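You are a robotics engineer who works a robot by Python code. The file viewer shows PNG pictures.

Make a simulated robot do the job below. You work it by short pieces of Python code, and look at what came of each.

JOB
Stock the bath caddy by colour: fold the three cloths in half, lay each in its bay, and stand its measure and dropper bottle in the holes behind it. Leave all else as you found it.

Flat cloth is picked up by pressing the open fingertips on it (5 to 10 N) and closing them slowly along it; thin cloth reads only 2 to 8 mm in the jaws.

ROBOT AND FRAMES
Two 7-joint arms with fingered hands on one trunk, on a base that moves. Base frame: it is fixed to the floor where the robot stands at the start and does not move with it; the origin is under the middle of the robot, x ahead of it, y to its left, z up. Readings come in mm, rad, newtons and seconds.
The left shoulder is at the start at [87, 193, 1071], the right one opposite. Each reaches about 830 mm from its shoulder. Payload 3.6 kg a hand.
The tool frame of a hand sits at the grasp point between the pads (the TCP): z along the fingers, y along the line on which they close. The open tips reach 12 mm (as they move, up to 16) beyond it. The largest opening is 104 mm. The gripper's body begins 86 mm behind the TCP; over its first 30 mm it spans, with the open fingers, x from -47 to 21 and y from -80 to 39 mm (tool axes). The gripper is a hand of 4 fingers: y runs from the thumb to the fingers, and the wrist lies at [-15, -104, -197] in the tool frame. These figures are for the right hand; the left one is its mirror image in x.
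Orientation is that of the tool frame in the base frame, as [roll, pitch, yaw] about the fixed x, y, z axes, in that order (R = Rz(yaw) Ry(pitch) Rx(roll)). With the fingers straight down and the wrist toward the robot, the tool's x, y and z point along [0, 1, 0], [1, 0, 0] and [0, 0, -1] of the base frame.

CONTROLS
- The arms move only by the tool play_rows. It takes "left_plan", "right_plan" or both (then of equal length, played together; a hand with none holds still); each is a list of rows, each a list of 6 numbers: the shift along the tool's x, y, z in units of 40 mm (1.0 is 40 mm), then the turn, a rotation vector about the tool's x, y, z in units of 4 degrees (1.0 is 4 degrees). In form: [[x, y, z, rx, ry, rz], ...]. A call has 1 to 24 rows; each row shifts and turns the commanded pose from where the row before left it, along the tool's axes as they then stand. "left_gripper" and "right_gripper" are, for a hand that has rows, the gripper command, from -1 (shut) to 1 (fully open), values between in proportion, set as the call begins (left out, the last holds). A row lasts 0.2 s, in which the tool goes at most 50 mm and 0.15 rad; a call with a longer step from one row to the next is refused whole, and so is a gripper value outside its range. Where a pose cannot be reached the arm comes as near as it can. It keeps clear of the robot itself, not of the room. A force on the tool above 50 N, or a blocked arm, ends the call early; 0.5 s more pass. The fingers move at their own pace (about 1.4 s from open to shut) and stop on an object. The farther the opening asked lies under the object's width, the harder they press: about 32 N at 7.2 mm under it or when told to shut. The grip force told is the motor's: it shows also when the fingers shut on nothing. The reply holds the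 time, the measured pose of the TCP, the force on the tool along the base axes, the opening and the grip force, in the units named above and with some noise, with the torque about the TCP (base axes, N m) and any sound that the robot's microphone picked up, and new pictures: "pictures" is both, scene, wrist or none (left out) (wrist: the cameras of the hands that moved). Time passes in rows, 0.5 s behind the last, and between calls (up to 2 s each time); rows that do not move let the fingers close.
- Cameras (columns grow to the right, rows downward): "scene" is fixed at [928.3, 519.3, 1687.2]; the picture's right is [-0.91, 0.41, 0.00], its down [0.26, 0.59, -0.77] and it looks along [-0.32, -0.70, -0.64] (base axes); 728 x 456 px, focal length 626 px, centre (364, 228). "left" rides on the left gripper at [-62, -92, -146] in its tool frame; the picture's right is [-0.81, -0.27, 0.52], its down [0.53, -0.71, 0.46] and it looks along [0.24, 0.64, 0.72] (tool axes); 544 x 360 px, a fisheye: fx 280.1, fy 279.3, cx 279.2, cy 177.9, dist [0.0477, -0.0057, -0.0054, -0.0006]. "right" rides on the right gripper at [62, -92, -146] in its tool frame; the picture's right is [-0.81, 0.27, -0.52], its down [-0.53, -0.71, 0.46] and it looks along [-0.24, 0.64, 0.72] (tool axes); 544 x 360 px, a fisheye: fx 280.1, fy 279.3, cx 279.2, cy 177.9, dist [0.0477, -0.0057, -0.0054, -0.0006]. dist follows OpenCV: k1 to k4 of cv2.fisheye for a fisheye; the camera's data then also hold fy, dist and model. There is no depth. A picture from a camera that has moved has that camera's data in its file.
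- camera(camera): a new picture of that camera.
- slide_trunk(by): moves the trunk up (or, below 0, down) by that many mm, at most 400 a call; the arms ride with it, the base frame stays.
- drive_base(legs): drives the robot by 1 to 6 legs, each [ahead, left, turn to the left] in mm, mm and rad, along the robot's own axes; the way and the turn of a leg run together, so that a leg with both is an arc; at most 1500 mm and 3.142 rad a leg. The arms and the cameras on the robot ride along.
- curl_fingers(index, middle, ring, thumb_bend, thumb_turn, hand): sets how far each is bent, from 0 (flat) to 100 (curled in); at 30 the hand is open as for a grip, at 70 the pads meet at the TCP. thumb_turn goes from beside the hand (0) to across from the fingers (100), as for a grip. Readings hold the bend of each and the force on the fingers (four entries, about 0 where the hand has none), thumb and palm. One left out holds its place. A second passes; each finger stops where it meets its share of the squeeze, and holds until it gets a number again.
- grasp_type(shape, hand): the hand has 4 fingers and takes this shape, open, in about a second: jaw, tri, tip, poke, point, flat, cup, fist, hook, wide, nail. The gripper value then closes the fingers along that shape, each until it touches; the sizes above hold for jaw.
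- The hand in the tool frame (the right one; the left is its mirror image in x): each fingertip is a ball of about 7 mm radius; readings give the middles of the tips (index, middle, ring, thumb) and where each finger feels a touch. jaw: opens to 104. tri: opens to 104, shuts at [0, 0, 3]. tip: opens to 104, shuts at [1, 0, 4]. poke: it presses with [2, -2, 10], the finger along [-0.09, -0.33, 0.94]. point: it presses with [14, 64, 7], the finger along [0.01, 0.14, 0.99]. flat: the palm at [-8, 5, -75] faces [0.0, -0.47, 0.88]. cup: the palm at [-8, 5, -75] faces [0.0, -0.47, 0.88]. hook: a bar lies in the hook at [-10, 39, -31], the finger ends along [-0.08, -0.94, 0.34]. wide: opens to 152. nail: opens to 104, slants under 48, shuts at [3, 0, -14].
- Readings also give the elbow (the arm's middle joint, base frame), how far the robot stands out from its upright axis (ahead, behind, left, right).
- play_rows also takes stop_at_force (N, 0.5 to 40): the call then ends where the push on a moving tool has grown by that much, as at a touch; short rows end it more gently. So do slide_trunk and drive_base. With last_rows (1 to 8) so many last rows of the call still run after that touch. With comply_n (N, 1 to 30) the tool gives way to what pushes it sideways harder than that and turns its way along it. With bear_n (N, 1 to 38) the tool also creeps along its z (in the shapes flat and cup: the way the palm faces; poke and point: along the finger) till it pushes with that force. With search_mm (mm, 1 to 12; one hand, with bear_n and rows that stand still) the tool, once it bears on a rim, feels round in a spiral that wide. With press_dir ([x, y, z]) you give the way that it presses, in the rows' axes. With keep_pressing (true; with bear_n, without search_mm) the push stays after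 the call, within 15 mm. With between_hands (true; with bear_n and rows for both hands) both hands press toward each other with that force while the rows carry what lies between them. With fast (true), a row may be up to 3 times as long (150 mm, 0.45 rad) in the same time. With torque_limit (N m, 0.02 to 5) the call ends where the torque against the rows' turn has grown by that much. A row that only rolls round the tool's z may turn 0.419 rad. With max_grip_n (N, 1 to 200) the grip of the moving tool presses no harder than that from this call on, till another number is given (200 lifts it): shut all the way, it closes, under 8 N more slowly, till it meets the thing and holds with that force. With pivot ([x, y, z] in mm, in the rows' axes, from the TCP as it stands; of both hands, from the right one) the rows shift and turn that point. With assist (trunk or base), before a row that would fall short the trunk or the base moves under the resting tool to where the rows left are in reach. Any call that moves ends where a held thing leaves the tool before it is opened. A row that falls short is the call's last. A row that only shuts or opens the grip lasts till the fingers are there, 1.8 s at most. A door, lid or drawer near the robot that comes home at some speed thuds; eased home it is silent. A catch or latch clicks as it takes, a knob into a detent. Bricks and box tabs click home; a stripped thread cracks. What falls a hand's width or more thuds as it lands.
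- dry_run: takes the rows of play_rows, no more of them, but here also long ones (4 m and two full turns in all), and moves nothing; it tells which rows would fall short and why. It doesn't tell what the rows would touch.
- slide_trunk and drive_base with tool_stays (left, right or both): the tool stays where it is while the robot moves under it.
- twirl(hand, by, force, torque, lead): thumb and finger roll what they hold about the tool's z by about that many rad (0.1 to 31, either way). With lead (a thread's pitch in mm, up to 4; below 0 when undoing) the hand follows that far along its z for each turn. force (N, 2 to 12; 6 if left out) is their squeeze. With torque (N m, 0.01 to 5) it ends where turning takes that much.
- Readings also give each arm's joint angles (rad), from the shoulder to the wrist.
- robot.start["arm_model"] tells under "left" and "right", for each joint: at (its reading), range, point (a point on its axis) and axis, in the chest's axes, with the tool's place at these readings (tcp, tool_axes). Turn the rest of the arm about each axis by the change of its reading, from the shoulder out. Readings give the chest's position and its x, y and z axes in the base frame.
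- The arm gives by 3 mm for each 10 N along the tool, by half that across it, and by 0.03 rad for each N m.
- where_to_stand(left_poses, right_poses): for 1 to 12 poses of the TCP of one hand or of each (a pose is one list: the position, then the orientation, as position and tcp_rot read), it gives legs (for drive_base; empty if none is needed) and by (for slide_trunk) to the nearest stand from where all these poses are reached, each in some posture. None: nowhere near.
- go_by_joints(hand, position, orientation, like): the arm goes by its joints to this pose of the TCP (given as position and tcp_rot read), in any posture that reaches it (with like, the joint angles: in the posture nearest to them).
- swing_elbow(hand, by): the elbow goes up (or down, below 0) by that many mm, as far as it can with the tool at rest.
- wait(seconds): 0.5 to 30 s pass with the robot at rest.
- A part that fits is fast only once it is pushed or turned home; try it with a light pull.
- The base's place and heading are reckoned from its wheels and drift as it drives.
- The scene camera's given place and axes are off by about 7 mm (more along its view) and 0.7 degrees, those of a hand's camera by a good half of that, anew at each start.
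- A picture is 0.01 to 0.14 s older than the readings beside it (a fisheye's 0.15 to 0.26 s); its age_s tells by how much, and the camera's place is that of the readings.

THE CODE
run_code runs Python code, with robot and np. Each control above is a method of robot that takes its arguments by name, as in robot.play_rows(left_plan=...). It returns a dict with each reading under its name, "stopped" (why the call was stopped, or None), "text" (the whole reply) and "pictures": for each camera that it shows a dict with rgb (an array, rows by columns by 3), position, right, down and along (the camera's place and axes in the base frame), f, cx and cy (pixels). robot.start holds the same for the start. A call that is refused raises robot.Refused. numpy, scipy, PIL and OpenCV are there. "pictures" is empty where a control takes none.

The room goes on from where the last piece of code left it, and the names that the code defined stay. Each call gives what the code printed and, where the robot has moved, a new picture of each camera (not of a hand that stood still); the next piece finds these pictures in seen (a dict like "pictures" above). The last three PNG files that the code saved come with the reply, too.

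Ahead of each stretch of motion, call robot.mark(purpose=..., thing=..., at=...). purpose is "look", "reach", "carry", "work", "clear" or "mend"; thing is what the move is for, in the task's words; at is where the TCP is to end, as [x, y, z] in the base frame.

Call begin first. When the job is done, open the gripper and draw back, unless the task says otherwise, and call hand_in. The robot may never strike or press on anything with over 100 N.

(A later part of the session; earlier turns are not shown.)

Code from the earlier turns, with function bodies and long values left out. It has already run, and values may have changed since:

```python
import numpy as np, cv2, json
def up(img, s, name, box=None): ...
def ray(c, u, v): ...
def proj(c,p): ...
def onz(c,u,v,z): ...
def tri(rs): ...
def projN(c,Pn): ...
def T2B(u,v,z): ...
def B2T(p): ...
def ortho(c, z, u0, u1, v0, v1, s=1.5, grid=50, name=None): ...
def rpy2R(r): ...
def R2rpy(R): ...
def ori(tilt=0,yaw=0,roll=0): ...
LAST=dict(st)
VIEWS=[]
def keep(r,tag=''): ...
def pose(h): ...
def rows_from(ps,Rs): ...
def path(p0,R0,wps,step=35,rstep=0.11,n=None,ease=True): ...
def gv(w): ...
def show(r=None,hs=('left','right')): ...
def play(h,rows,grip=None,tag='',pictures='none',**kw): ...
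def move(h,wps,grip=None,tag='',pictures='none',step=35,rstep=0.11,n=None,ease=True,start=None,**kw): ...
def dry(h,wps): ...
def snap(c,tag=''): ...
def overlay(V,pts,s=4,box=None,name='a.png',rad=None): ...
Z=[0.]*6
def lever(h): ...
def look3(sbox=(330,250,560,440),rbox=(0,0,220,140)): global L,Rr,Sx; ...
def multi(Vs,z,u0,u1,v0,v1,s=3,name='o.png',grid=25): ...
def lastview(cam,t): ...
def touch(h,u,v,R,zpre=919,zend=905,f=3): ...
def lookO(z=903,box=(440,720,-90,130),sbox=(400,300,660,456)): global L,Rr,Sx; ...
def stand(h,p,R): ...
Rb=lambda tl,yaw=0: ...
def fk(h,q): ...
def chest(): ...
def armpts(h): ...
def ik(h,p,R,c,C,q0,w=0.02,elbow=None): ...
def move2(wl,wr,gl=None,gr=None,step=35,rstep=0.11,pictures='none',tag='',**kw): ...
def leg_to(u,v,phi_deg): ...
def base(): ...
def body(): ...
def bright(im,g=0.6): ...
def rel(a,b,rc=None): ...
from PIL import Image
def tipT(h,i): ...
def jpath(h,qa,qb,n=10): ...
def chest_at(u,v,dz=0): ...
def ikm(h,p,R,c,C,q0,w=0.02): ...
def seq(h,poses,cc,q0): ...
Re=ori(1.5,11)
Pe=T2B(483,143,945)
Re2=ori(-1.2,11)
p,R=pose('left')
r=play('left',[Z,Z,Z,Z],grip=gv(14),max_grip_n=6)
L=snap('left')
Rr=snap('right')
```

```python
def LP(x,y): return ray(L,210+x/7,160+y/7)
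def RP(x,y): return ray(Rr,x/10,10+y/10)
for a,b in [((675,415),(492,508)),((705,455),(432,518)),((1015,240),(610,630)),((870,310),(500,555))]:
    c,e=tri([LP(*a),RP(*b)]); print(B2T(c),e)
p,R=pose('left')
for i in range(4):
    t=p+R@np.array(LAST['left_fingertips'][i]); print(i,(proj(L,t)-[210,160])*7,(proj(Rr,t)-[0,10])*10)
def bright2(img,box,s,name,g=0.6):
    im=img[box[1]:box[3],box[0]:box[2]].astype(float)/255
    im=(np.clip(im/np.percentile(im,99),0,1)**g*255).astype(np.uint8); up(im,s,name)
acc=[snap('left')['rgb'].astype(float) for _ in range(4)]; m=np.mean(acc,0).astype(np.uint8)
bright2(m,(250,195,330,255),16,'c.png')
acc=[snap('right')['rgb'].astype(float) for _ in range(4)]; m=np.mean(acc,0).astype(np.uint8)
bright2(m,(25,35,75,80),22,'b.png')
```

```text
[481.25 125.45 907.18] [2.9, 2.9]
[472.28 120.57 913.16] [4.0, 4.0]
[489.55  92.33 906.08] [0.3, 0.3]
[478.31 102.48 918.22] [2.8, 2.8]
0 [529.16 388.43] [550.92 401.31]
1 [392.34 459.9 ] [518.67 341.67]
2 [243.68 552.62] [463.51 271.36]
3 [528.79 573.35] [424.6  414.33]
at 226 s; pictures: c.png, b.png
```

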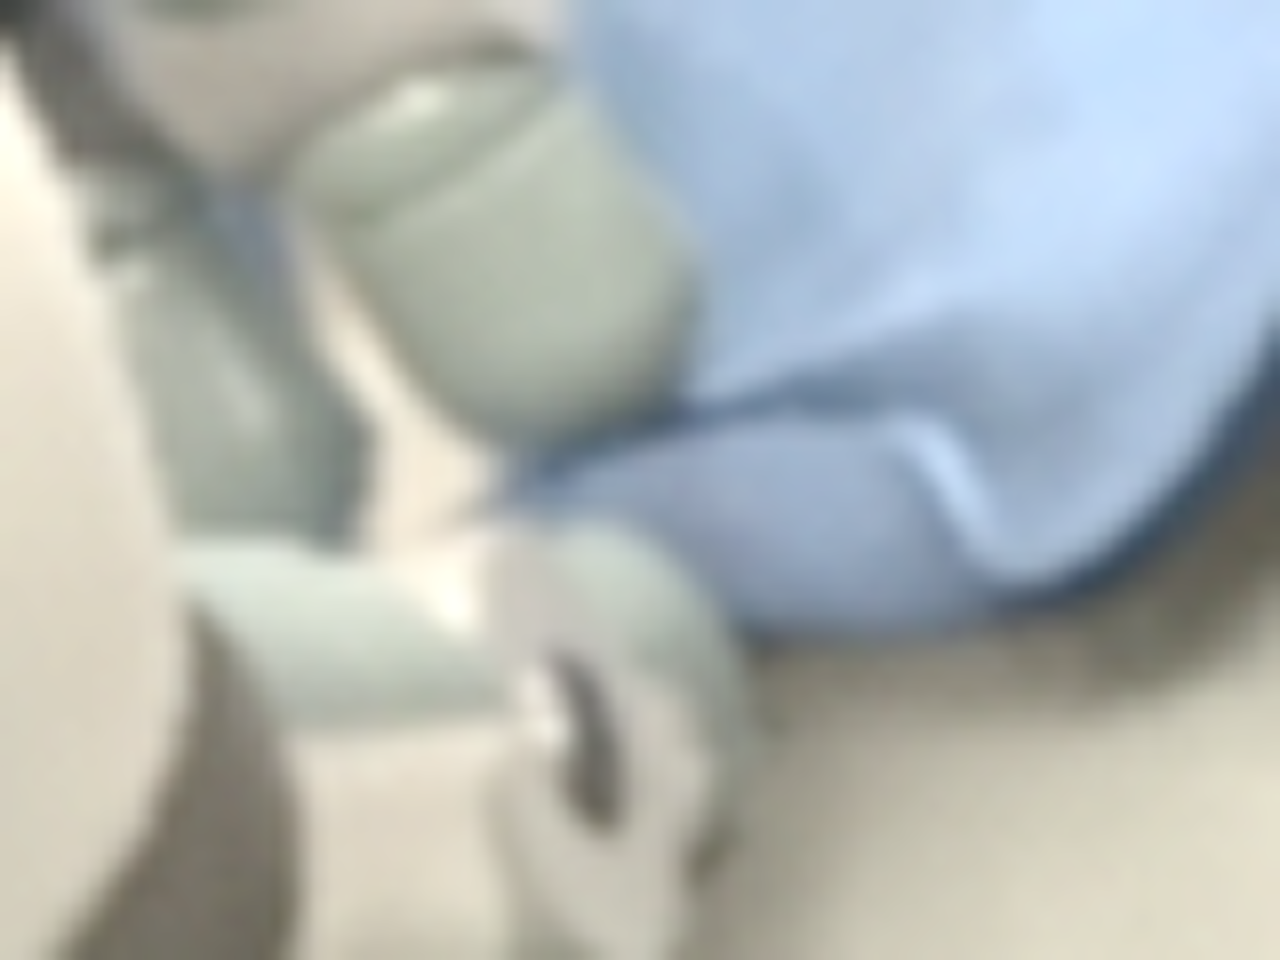

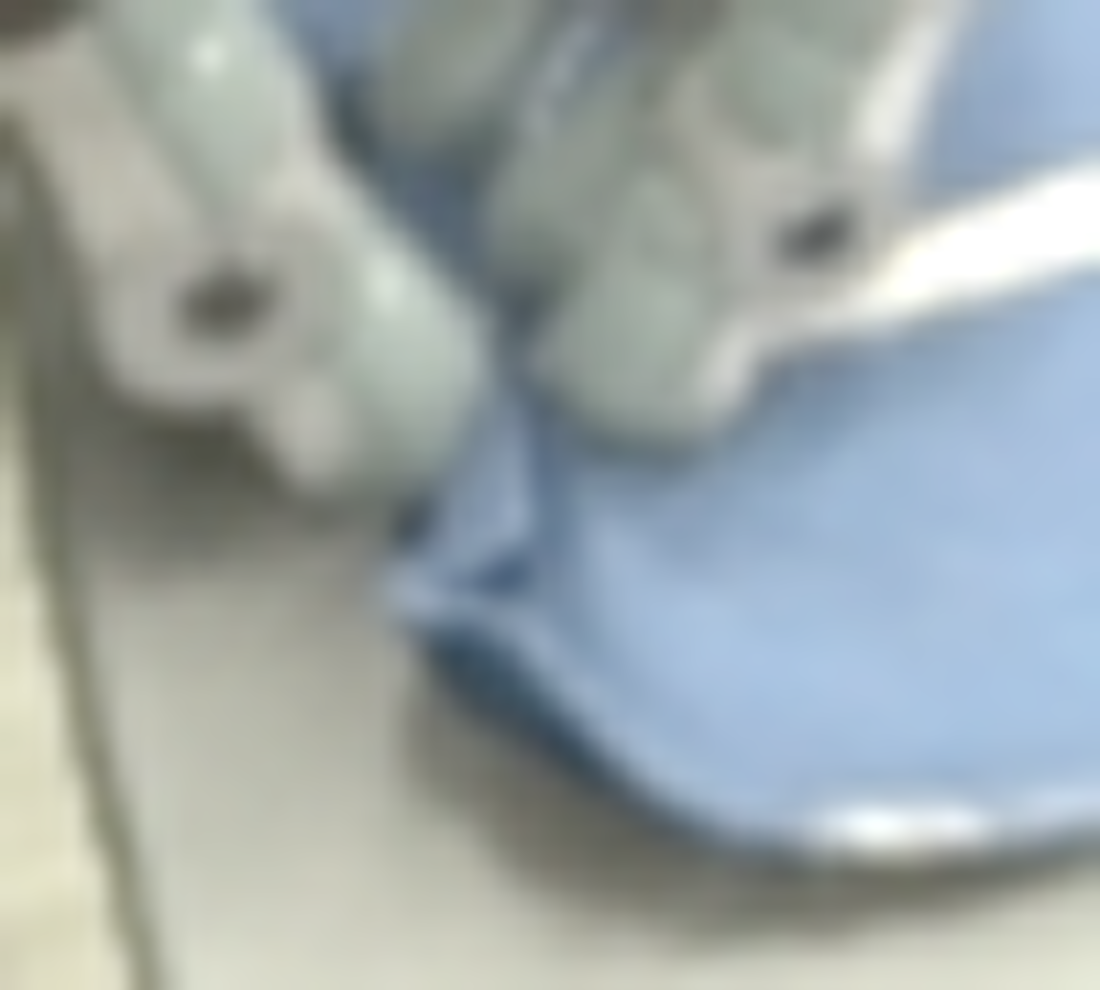

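```python
import linecache
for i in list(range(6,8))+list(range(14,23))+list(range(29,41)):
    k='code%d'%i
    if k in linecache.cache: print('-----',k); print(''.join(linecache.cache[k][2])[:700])
LV=[v for v in VIEWS if v['cam']=='left' and v['clock']<75]
print([(round(v['clock'],1),v['tag']) for v in LV])
ims=[cv2.putText(np.ascontiguousarray(v['rgb'][90:360,150:450]),'%.0f'%v['clock'],(5,20),0,0.7,(255,255,0),2) for v in LV[2:26]]
while len(ims)%6: ims.append(ims[0]*0)
Image.fromarray(np.vstack([np.hstack(ims[i:i+6]) for i in range(0,len(ims),6)])).save('a.png')
```

```text
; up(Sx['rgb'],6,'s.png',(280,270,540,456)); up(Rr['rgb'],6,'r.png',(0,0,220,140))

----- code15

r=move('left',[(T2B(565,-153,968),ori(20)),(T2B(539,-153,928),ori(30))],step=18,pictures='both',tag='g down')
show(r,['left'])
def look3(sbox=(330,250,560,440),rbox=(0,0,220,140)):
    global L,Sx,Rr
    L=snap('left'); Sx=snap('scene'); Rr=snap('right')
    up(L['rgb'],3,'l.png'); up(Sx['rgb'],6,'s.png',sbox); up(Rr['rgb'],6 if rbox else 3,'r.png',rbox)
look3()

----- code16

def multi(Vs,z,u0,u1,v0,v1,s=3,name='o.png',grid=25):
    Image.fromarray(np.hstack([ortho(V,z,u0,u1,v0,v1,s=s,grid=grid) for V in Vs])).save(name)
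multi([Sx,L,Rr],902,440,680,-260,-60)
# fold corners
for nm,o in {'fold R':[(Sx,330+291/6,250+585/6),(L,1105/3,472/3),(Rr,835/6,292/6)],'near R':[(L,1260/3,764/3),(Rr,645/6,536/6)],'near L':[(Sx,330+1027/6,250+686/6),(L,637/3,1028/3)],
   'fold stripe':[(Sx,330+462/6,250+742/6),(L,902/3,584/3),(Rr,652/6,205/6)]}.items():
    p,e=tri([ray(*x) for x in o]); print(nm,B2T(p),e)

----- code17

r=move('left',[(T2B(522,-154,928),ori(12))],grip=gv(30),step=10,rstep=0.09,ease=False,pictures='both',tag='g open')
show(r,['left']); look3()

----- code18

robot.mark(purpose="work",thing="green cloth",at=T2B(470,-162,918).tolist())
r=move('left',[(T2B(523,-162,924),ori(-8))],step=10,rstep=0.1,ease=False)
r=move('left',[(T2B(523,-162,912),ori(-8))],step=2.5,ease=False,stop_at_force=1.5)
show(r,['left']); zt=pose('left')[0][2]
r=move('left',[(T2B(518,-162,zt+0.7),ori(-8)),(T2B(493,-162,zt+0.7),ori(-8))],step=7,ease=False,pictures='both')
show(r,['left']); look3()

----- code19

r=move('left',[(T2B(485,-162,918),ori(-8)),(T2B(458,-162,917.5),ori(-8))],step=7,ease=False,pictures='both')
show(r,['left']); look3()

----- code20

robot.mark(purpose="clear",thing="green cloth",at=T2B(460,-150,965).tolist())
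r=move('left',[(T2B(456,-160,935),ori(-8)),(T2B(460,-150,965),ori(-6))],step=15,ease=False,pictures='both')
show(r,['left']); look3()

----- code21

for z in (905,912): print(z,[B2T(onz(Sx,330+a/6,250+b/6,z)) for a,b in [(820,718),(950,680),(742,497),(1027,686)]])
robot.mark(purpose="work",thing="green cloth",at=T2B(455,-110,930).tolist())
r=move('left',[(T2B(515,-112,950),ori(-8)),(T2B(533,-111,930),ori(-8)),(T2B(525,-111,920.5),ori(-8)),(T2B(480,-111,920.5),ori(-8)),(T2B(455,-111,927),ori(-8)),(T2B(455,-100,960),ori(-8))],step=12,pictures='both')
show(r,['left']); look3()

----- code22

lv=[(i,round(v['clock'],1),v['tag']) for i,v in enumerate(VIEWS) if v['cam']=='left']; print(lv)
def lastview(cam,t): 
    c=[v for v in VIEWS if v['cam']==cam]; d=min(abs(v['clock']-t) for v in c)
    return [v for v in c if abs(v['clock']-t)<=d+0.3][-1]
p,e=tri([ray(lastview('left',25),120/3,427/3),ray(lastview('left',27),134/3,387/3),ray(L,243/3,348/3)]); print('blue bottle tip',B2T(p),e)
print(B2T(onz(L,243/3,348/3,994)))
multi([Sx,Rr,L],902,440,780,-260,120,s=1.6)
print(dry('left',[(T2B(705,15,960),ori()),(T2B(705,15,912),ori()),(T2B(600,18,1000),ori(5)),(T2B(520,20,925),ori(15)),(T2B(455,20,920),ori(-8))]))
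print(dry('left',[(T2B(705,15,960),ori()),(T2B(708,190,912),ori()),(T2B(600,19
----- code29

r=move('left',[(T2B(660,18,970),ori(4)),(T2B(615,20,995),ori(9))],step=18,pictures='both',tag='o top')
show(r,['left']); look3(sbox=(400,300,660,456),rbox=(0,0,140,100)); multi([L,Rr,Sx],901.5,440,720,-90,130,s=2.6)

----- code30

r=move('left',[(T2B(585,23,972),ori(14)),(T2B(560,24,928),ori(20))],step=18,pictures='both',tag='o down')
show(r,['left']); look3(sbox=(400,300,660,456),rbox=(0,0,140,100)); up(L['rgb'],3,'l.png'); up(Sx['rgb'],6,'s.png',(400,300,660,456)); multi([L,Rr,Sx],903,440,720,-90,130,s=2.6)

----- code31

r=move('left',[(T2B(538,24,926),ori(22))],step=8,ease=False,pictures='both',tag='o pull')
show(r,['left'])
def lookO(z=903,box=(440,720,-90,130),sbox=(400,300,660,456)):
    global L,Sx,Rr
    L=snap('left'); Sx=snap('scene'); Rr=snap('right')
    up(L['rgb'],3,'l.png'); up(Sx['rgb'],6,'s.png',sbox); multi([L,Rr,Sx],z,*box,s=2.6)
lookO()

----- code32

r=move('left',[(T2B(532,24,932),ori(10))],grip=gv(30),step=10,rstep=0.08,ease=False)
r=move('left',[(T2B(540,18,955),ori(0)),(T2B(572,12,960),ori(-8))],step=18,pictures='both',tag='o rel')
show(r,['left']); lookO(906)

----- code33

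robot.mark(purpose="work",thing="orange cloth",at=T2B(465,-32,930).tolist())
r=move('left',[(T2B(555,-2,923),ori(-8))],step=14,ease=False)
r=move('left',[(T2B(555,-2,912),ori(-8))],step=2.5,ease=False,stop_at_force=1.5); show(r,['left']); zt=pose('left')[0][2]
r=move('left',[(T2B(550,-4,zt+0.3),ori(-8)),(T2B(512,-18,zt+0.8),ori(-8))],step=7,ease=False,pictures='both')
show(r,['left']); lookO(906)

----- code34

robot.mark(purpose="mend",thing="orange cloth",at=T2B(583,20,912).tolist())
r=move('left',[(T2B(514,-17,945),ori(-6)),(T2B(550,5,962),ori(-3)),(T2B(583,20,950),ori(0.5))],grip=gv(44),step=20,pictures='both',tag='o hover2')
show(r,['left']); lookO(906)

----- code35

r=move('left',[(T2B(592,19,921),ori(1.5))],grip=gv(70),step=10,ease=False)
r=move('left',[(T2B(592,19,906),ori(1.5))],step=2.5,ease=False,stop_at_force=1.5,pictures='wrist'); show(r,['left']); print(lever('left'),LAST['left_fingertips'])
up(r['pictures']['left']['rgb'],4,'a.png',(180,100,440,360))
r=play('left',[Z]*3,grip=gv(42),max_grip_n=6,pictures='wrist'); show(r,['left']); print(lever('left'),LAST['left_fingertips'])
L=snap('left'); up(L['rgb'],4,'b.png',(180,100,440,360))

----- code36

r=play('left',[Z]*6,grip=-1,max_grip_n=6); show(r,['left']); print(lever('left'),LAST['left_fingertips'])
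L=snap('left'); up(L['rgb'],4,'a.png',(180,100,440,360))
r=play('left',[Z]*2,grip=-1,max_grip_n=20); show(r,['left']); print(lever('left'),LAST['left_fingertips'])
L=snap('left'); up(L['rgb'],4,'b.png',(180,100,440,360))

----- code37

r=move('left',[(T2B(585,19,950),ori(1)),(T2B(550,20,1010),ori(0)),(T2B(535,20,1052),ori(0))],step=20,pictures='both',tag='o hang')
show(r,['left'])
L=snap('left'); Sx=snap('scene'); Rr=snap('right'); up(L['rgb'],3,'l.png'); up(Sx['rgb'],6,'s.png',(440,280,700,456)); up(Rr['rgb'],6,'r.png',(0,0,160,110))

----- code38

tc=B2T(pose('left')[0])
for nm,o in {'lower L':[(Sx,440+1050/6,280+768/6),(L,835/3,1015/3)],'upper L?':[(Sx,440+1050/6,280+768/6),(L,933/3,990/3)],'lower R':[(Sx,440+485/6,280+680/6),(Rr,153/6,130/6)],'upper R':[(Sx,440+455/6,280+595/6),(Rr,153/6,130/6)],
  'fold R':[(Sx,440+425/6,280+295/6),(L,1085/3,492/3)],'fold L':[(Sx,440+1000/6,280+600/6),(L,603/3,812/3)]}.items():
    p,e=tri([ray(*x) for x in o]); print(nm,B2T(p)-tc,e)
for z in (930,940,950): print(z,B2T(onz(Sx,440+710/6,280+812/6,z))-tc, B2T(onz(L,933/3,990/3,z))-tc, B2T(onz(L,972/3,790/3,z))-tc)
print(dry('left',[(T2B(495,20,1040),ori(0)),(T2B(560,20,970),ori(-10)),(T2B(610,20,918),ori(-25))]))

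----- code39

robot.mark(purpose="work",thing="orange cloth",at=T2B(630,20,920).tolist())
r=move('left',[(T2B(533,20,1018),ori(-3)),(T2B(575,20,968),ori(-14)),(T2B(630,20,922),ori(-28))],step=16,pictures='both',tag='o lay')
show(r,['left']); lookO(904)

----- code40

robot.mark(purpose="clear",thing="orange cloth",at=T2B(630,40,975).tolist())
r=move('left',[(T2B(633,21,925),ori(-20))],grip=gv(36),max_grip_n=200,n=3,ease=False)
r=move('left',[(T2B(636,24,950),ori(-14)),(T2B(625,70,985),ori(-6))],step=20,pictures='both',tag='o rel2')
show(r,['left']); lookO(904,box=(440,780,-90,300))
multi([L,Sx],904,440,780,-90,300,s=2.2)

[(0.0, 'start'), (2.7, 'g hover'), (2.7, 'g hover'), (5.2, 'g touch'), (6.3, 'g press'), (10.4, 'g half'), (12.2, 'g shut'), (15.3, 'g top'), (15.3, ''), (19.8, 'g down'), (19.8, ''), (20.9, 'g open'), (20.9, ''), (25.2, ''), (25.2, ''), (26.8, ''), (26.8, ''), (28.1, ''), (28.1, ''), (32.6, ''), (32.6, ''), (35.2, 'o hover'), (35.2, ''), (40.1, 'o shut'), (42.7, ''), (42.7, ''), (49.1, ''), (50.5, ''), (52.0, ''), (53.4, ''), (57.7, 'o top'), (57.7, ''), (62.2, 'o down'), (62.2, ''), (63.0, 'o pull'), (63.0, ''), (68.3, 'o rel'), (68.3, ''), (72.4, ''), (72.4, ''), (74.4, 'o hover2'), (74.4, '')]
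at 226 s; pictures: a.png
```

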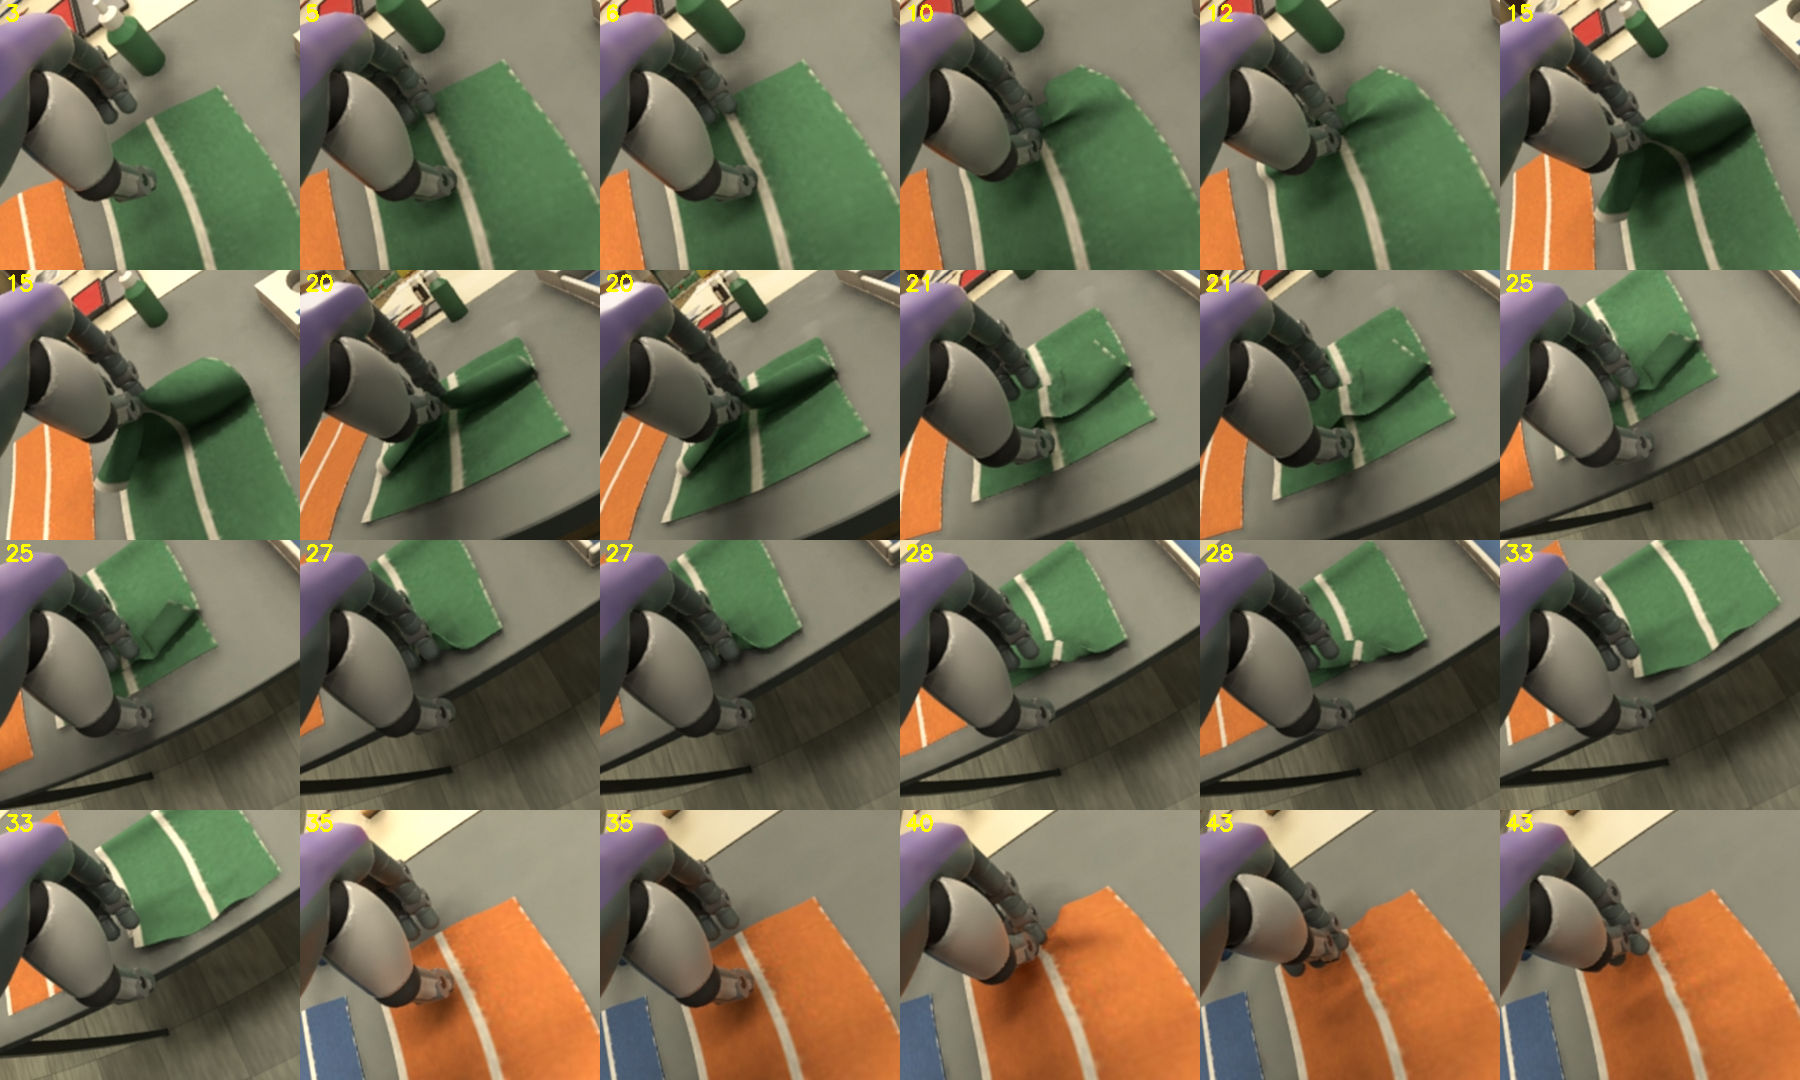

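```python
p,R=pose('left')
Rf=ori(0.8,12)
print(dry('left',[(T2B(455,130,914),Re2),(T2B(455,135,950),Re2),(T2B(668,186,950),Rf),(T2B(668,186,910),Rf),(T2B(600,172,1000),ori(9,12)),(T2B(515,158,928),ori(20,12)),(T2B(445,145,920),ori(-8,12))]).split('\n')[0])
robot.mark(purpose="mend",thing="blue cloth",at=list(map(float,T2B(450,130,914))))
r=move('left',[(T2B(473,135,913.3),Re2),(T2B(450,129,913.3),Re2)],step=7,ease=False)
robot.mark(purpose="reach",thing="blue cloth",at=list(map(float,T2B(668,186,912))))
r=move('left',[(T2B(452,130,945),Re2),(T2B(540,155,965),Rf),(T2B(668,186,945),Rf)],grip=gv(44),max_grip_n=200,step=28)
show(r,['left']); print([tipT('left',i) for i in range(4)])
L=snap('left'); Rr=snap('right')
up(L['rgb'],2.5,'c.png'); up(Rr['rgb'],7,'b.png',(0,0,200,110)); multi([L,Rr],903,430,740,70,310,s=2.8)
```

```text
every row is in reach
left T [667.67 187.78 946.5 ] z [   1.    0. -100.] y [98. 21.  1.] F [-1.09  0.53  0.3 ] w 44.5 gf 0.0 ff [0.1, 0.0, 0.0, 0.0, 0.0, 0.1]
[array([697.22, 188.02, 942.55]), array([694.29, 205.09, 943.52]), array([690.62, 221.18, 946.99]), array([638.39, 180.93, 943.55])]
at 230 s; pictures: scene, left, c.png, b.png, o.png
```

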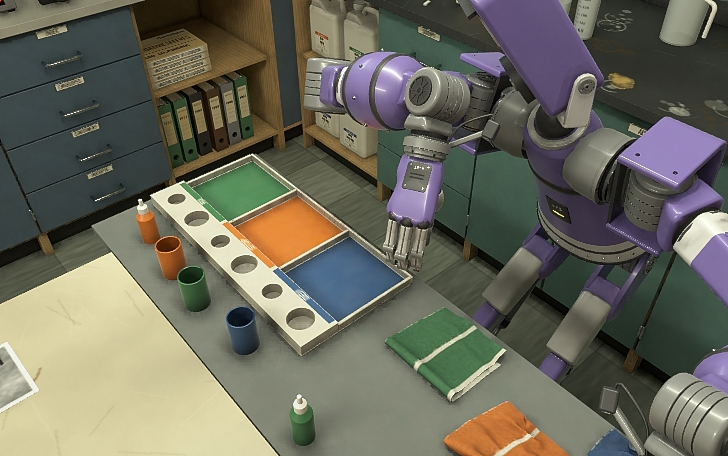

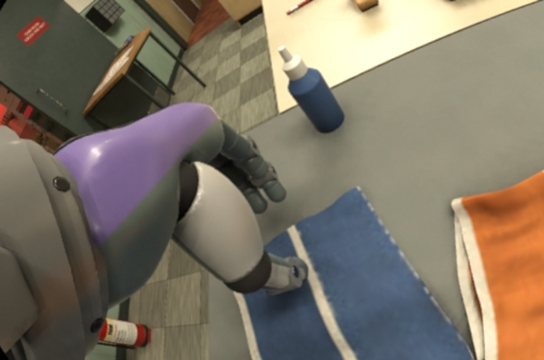

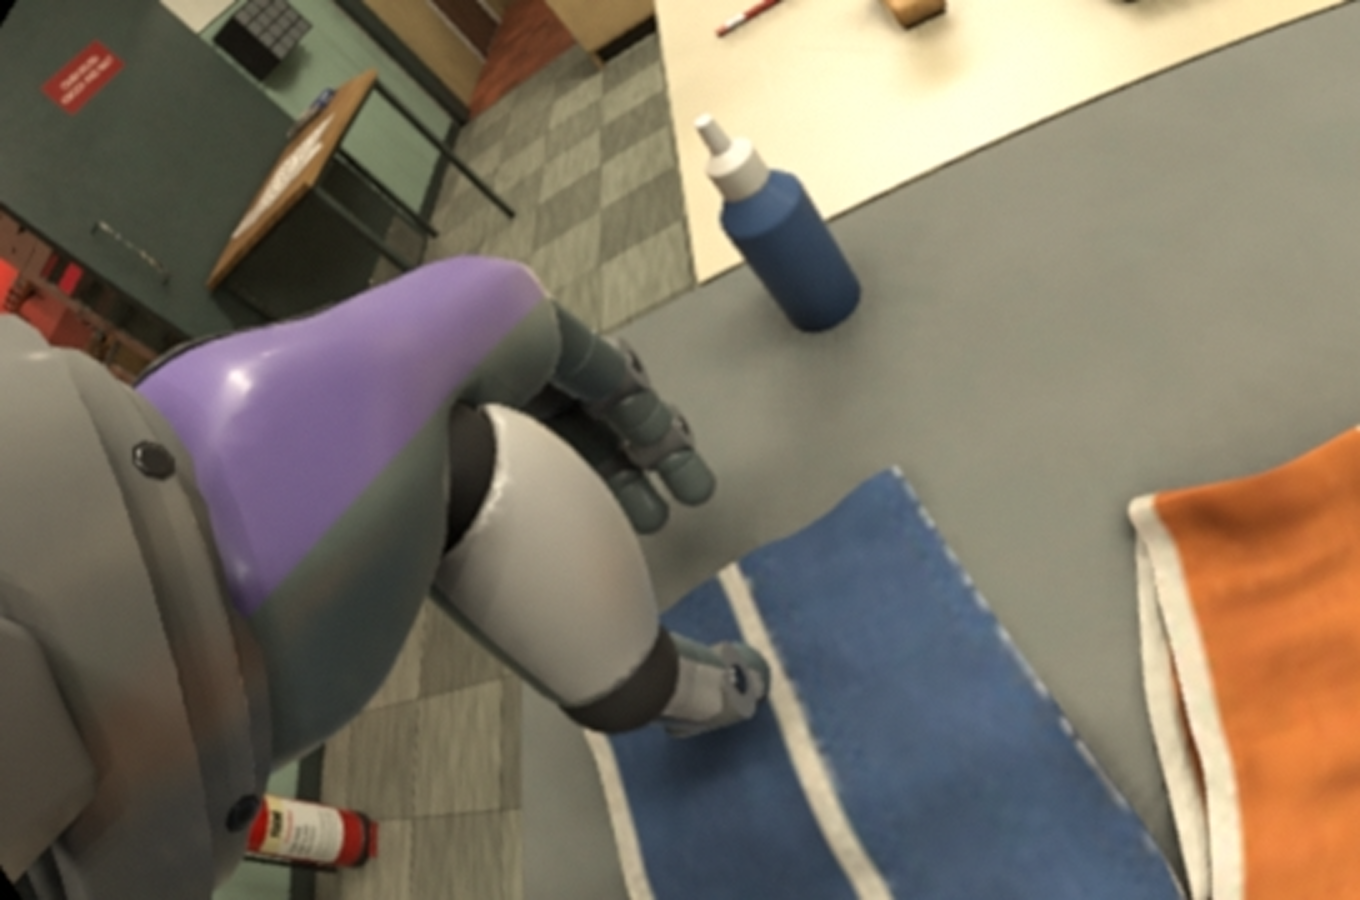

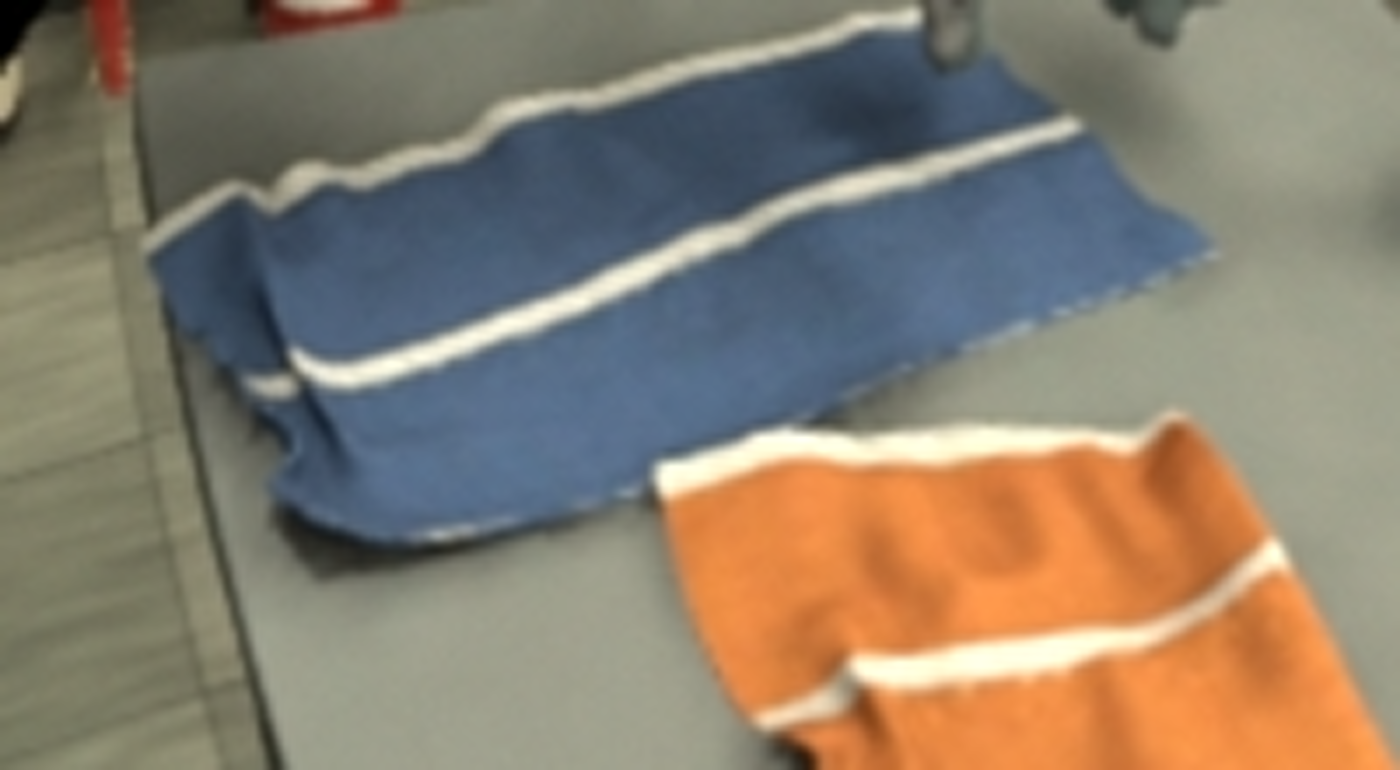

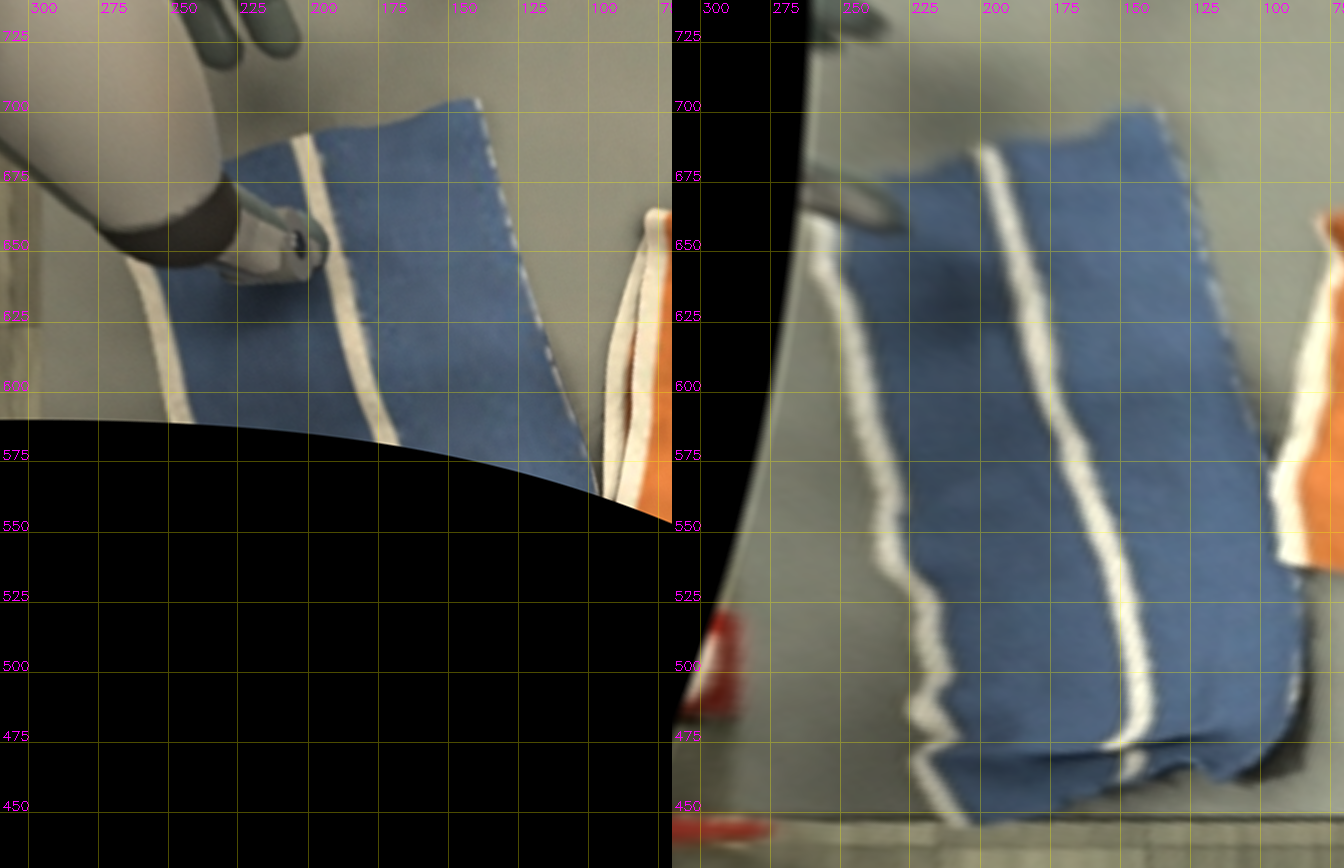

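```python
Rf=ori(0.3,14)
robot.mark(purpose="reach",thing="blue cloth",at=list(map(float,T2B(656,193,912))))
r=move('left',[(T2B(656,193,921),Rf)],n=4,ease=False)
r=move('left',[(T2B(656,193,905),Rf)],step=3.5,ease=False,stop_at_force=3); show(r,['left'])
r=play('left',[Z]*3,bear_n=8,keep_pressing=True); show(r,['left']); print(lever('left'),LAST['left_fingertips'])
L=snap('left'); up(L['rgb'],4,'a.png',(180,100,440,360))
```

```text
STOPPED: stopped in row 5 (left hand): the force on the tool changed by as much as was asked; the commanded pose now lies on the row's line, as far along as the tool got
left T [656.69 191.89 911.3 ] z [   0.    0. -100.] y [97. 24.  0.] F [0.61 0.65 2.2 ] w 44.5 gf 0.0 ff [0.0, 0.0, 0.0, 0.0, 0.0, 0.1]
left T [656.47 191.85 911.1 ] z [   1.    0. -100.] y [97. 25.  1.] F [-0.05  0.54  6.8 ] w 43.0 gf 0.1 ff [0.0, 0.0, 0.1, 0.1, 0.1, 0.0]
Fz 6.8  ru 4.2 rv -1.3 [[-5.9, 28.9, 4.3], [11.3, 28.3, 4.7], [27.9, 29.4, -0.2], [-0.6, -30.1, 2.6]]
at 234 s; pictures: scene, left, a.png
```

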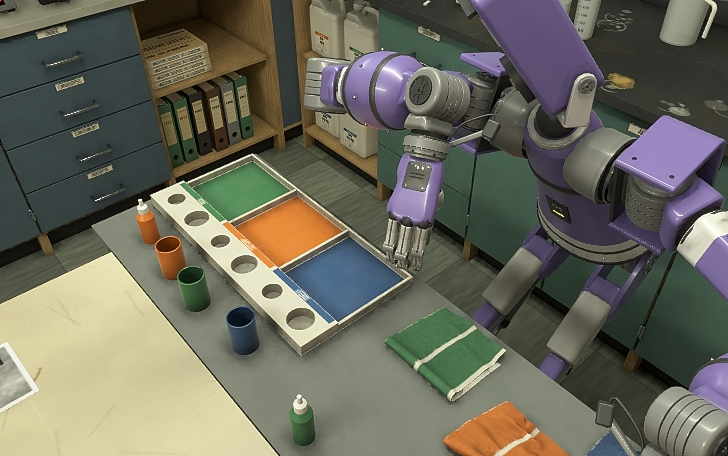

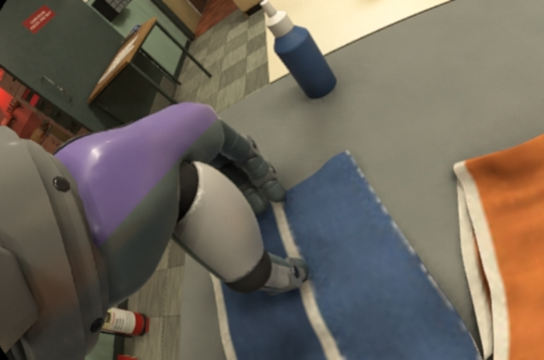

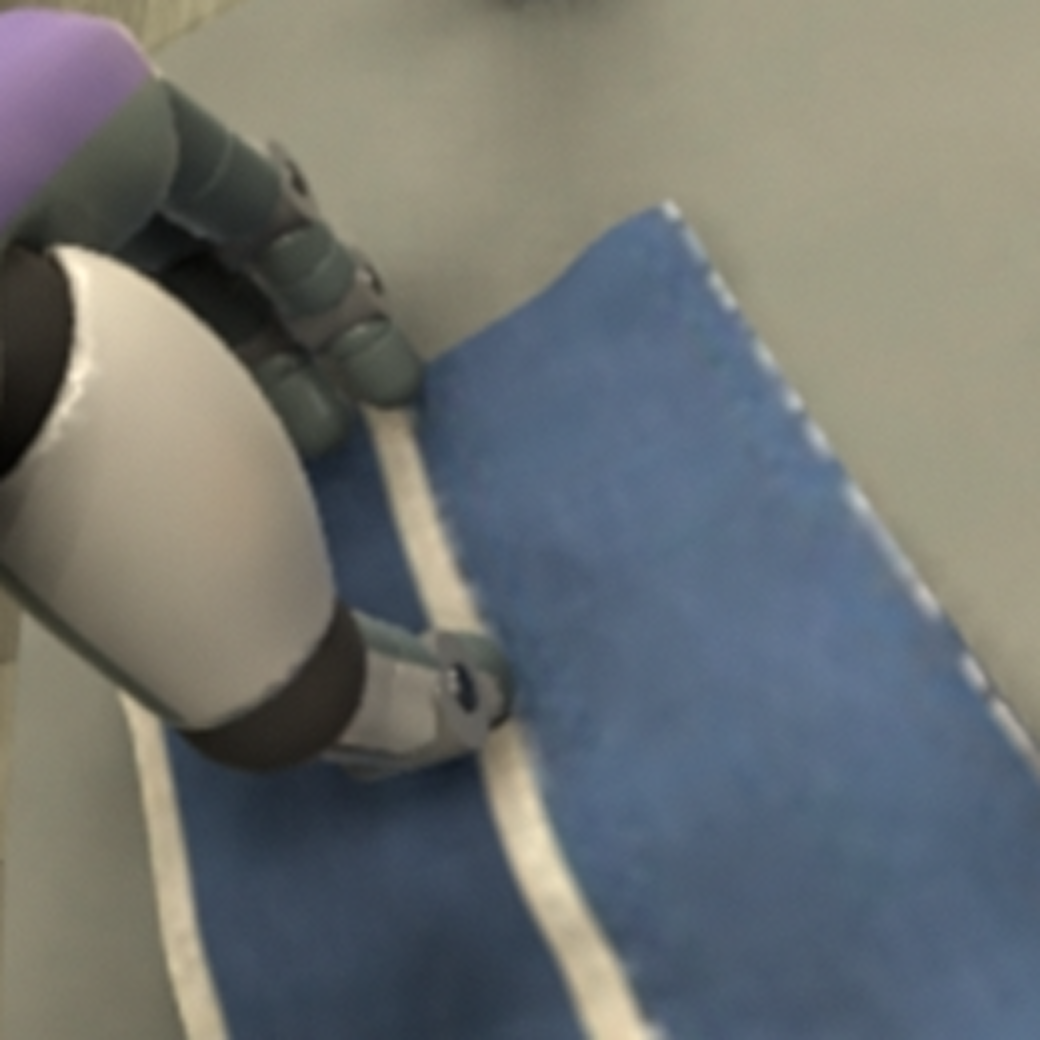

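```python
robot.mark(purpose="work",thing="blue cloth",at=list(map(float,T2B(656,192,912))))
r=play('left',[Z]*2,grip=gv(30),bear_n=8,keep_pressing=True); show(r,['left']); print(lever('left'),LAST['left_fingertips'])
L=snap('left'); up(L['rgb'],4,'a.png',(180,100,440,360))
r=play('left',[Z]*2,grip=gv(18),bear_n=8,keep_pressing=True); show(r,['left']); print(lever('left'),LAST['left_fingertips'])
L=snap('left'); up(L['rgb'],4,'b.png',(180,100,440,360)); Rr=snap('right'); up(Rr['rgb'],7,'c.png',(0,0,200,110))
```

```text
left T [657.46 190.62 909.9 ] z [   1.    0. -100.] y [97. 24.  1.] F [1.68 0.75 2.8 ] w 26.4 gf 24.0 ff [0.0, 0.0, 0.0, 0.0, 0.0, 0.1]
Fz 2.8  ru -1.7 rv 19.2 [[-5.5, 11.5, 0.5], [11.1, 17.4, 0.9], [27.7, 20.2, 0.3], [-1.6, 1.8, -5.8]]
left T [655.26 190.23 911.  ] z [   1.    0. -100.] y [97. 24.  1.] F [-0.58 -0.56 10.3 ] w 15.8 gf 0.0 ff [0.0, 0.0, 0.0, 0.0, 1.5, 0.1]
Fz 10.3  ru 3.4 rv -2.0 [[-5.4, 13.5, 3.2], [10.7, 13.8, 3.0], [27.9, 16.0, 1.0], [-0.2, -13.1, 2.1]]
at 237 s; pictures: scene, left, a.png, b.png, c.png
```

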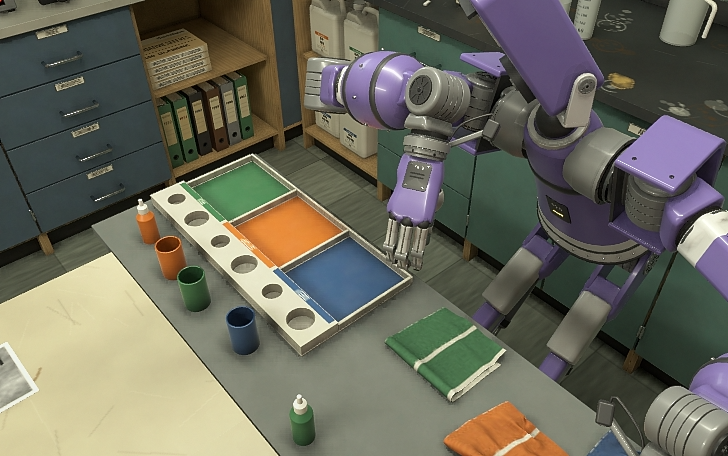

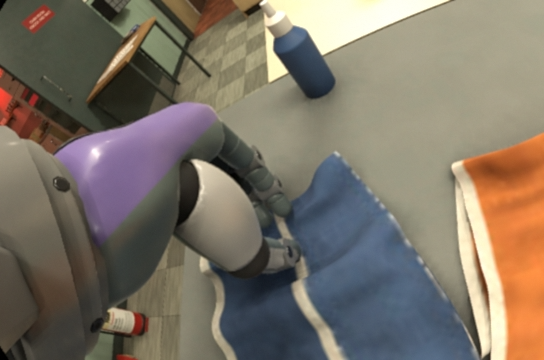

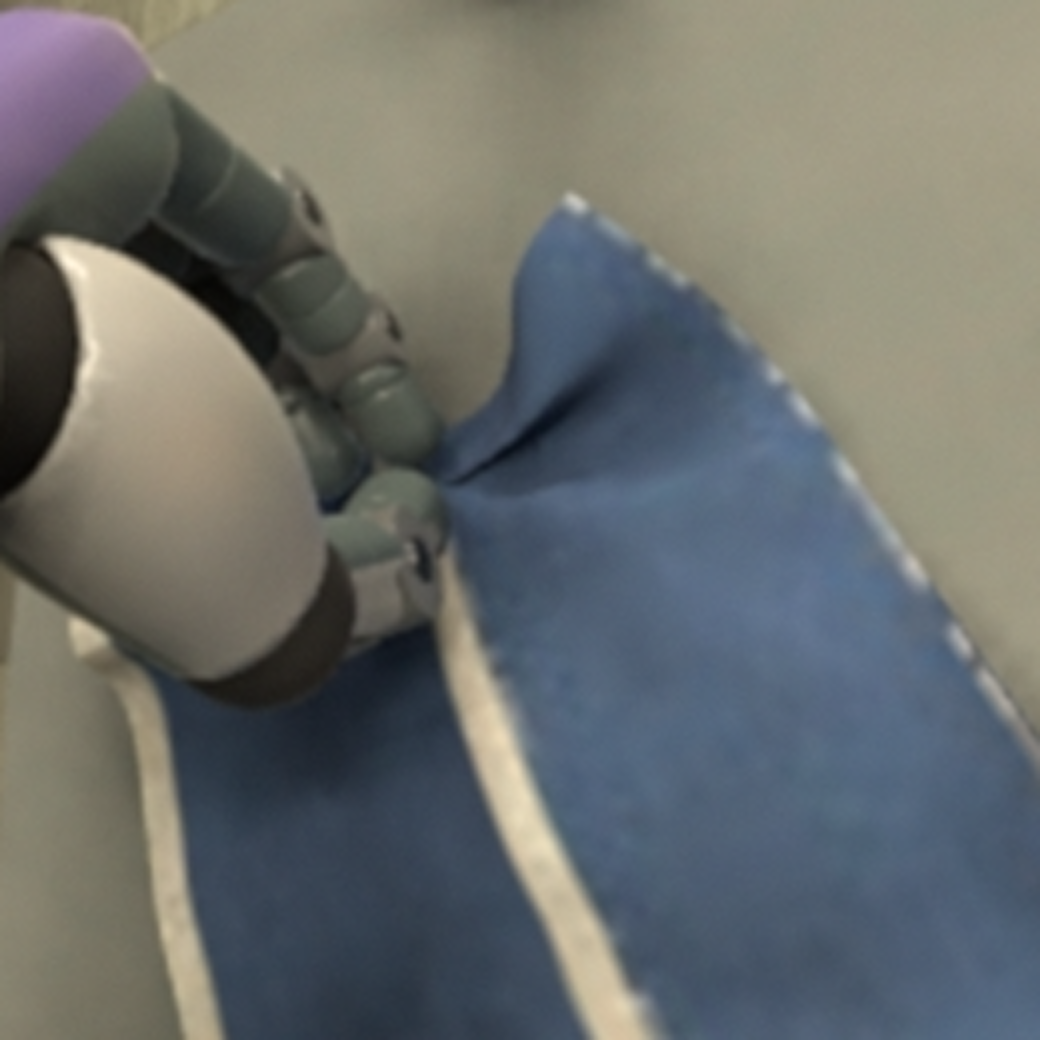

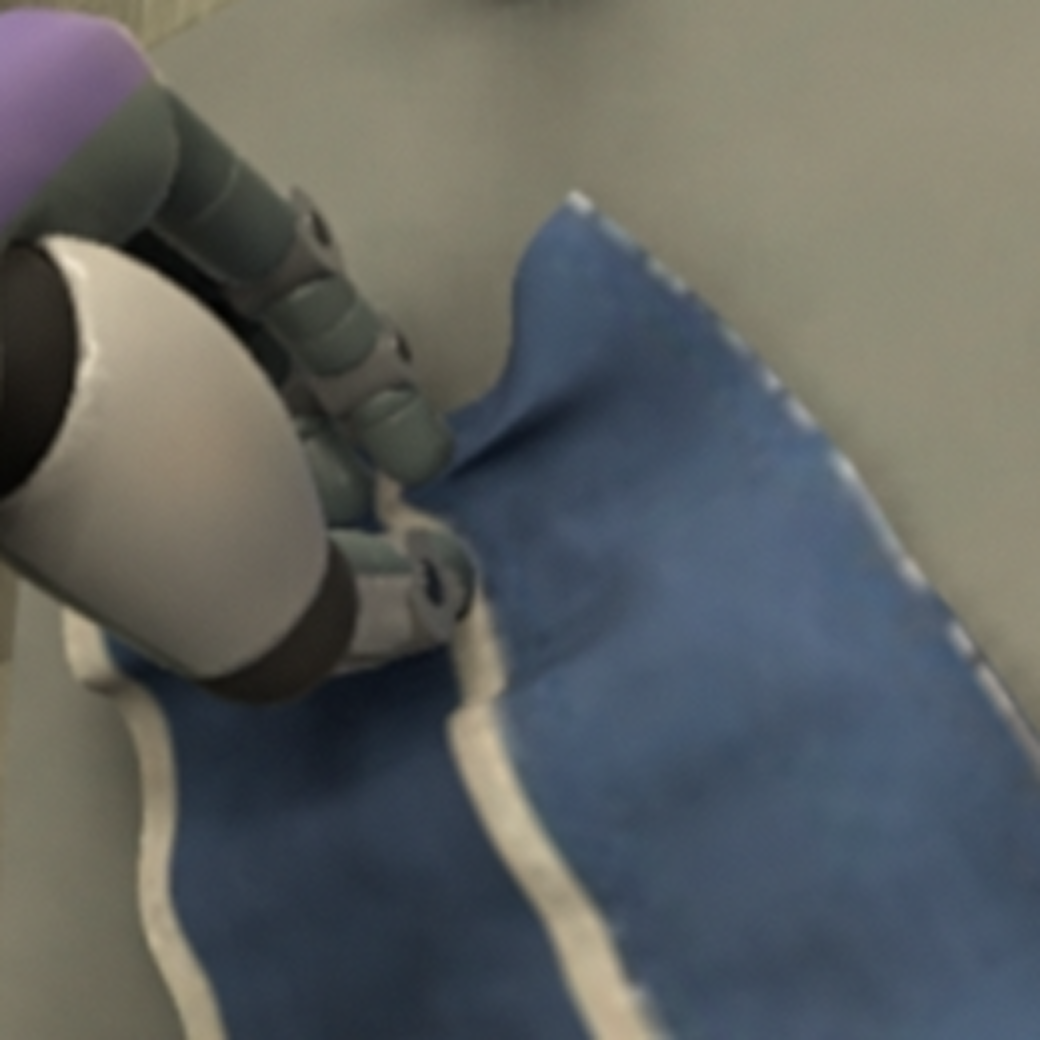

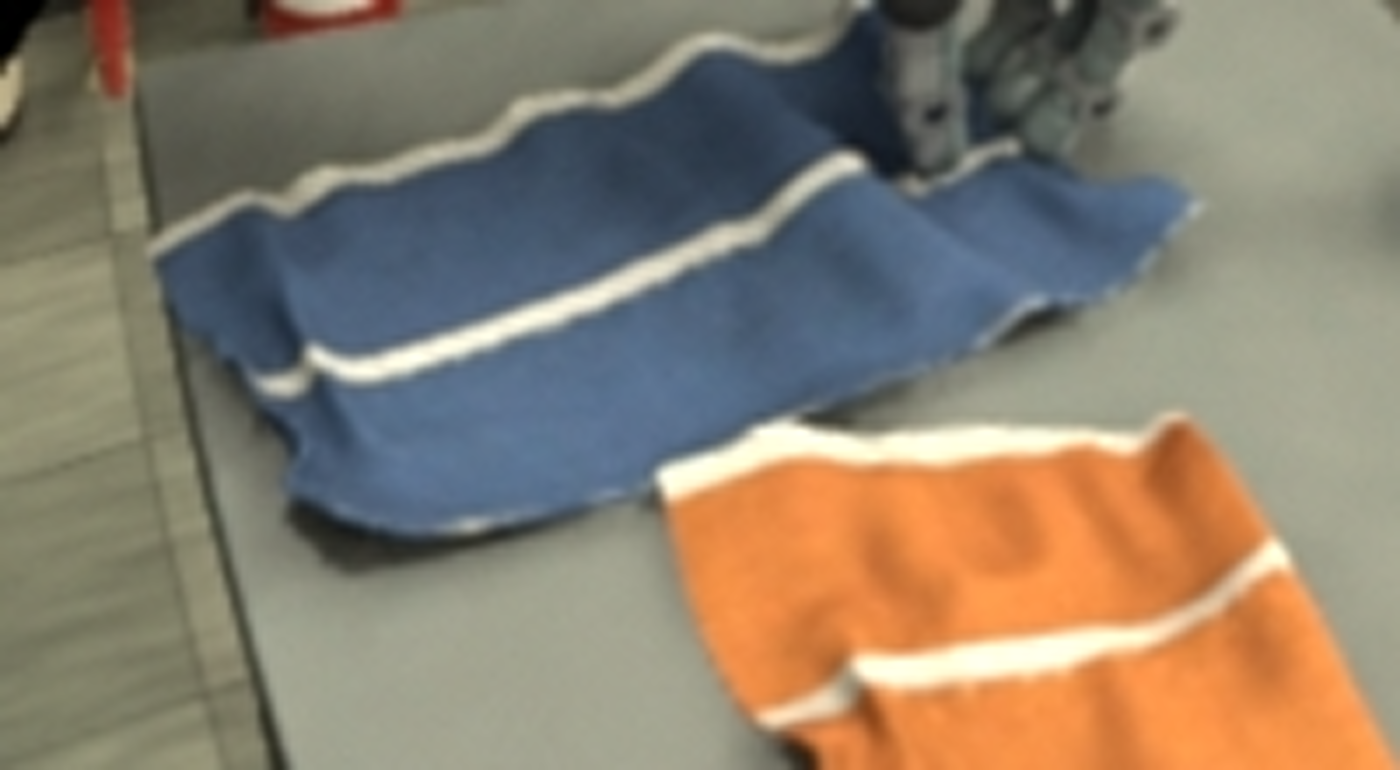

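```python
r=play('left',[Z]*5,grip=-1,max_grip_n=7.5,bear_n=4,keep_pressing=True); show(r,['left']); print(lever('left'),LAST['left_fingertips'])
L=snap('left'); up(L['rgb'],5,'a.png',(200,130,400,310))
r=play('left',[Z]*2,grip=-1,max_grip_n=22); show(r,['left']); print(lever('left'),LAST['left_fingertips'])
L=snap('left'); up(L['rgb'],5,'b.png',(200,130,400,310)); Rr=snap('right'); up(Rr['rgb'],7,'c.png',(0,0,200,110))
```

```text
left T [656.07 189.46 913.6 ] z [   0.    0. -100.] y [97. 24.  0.] F [ 1.32 -0.81  2.3 ] w 0.3 gf 7.6 ff [0.0, 0.0, 0.0, 0.0, 0.0, 0.1]
Fz 2.3  ru 5.8 rv -10.8 [[-5.6, 12.0, 3.8], [10.8, 5.3, 4.1], [27.6, 0.4, 0.6], [0.2, -2.6, 3.3]]
left T [654.67 192.8  912.6 ] z [   0.    0. -100.] y [97. 25.  0.] F [-0.71  2.51  4.6 ] w 0.3 gf 22.1 ff [0.0, 0.1, 0.0, 0.1, 0.1, 0.0]
Fz 4.6  ru 10.0 rv 10.6 [[-7.9, 10.0, 3.7], [7.9, -1.2, 3.5], [28.3, -1.3, 0.5], [-3.7, 2.1, 1.8]]
at 240 s; pictures: scene, left, a.png, b.png, c.png
```

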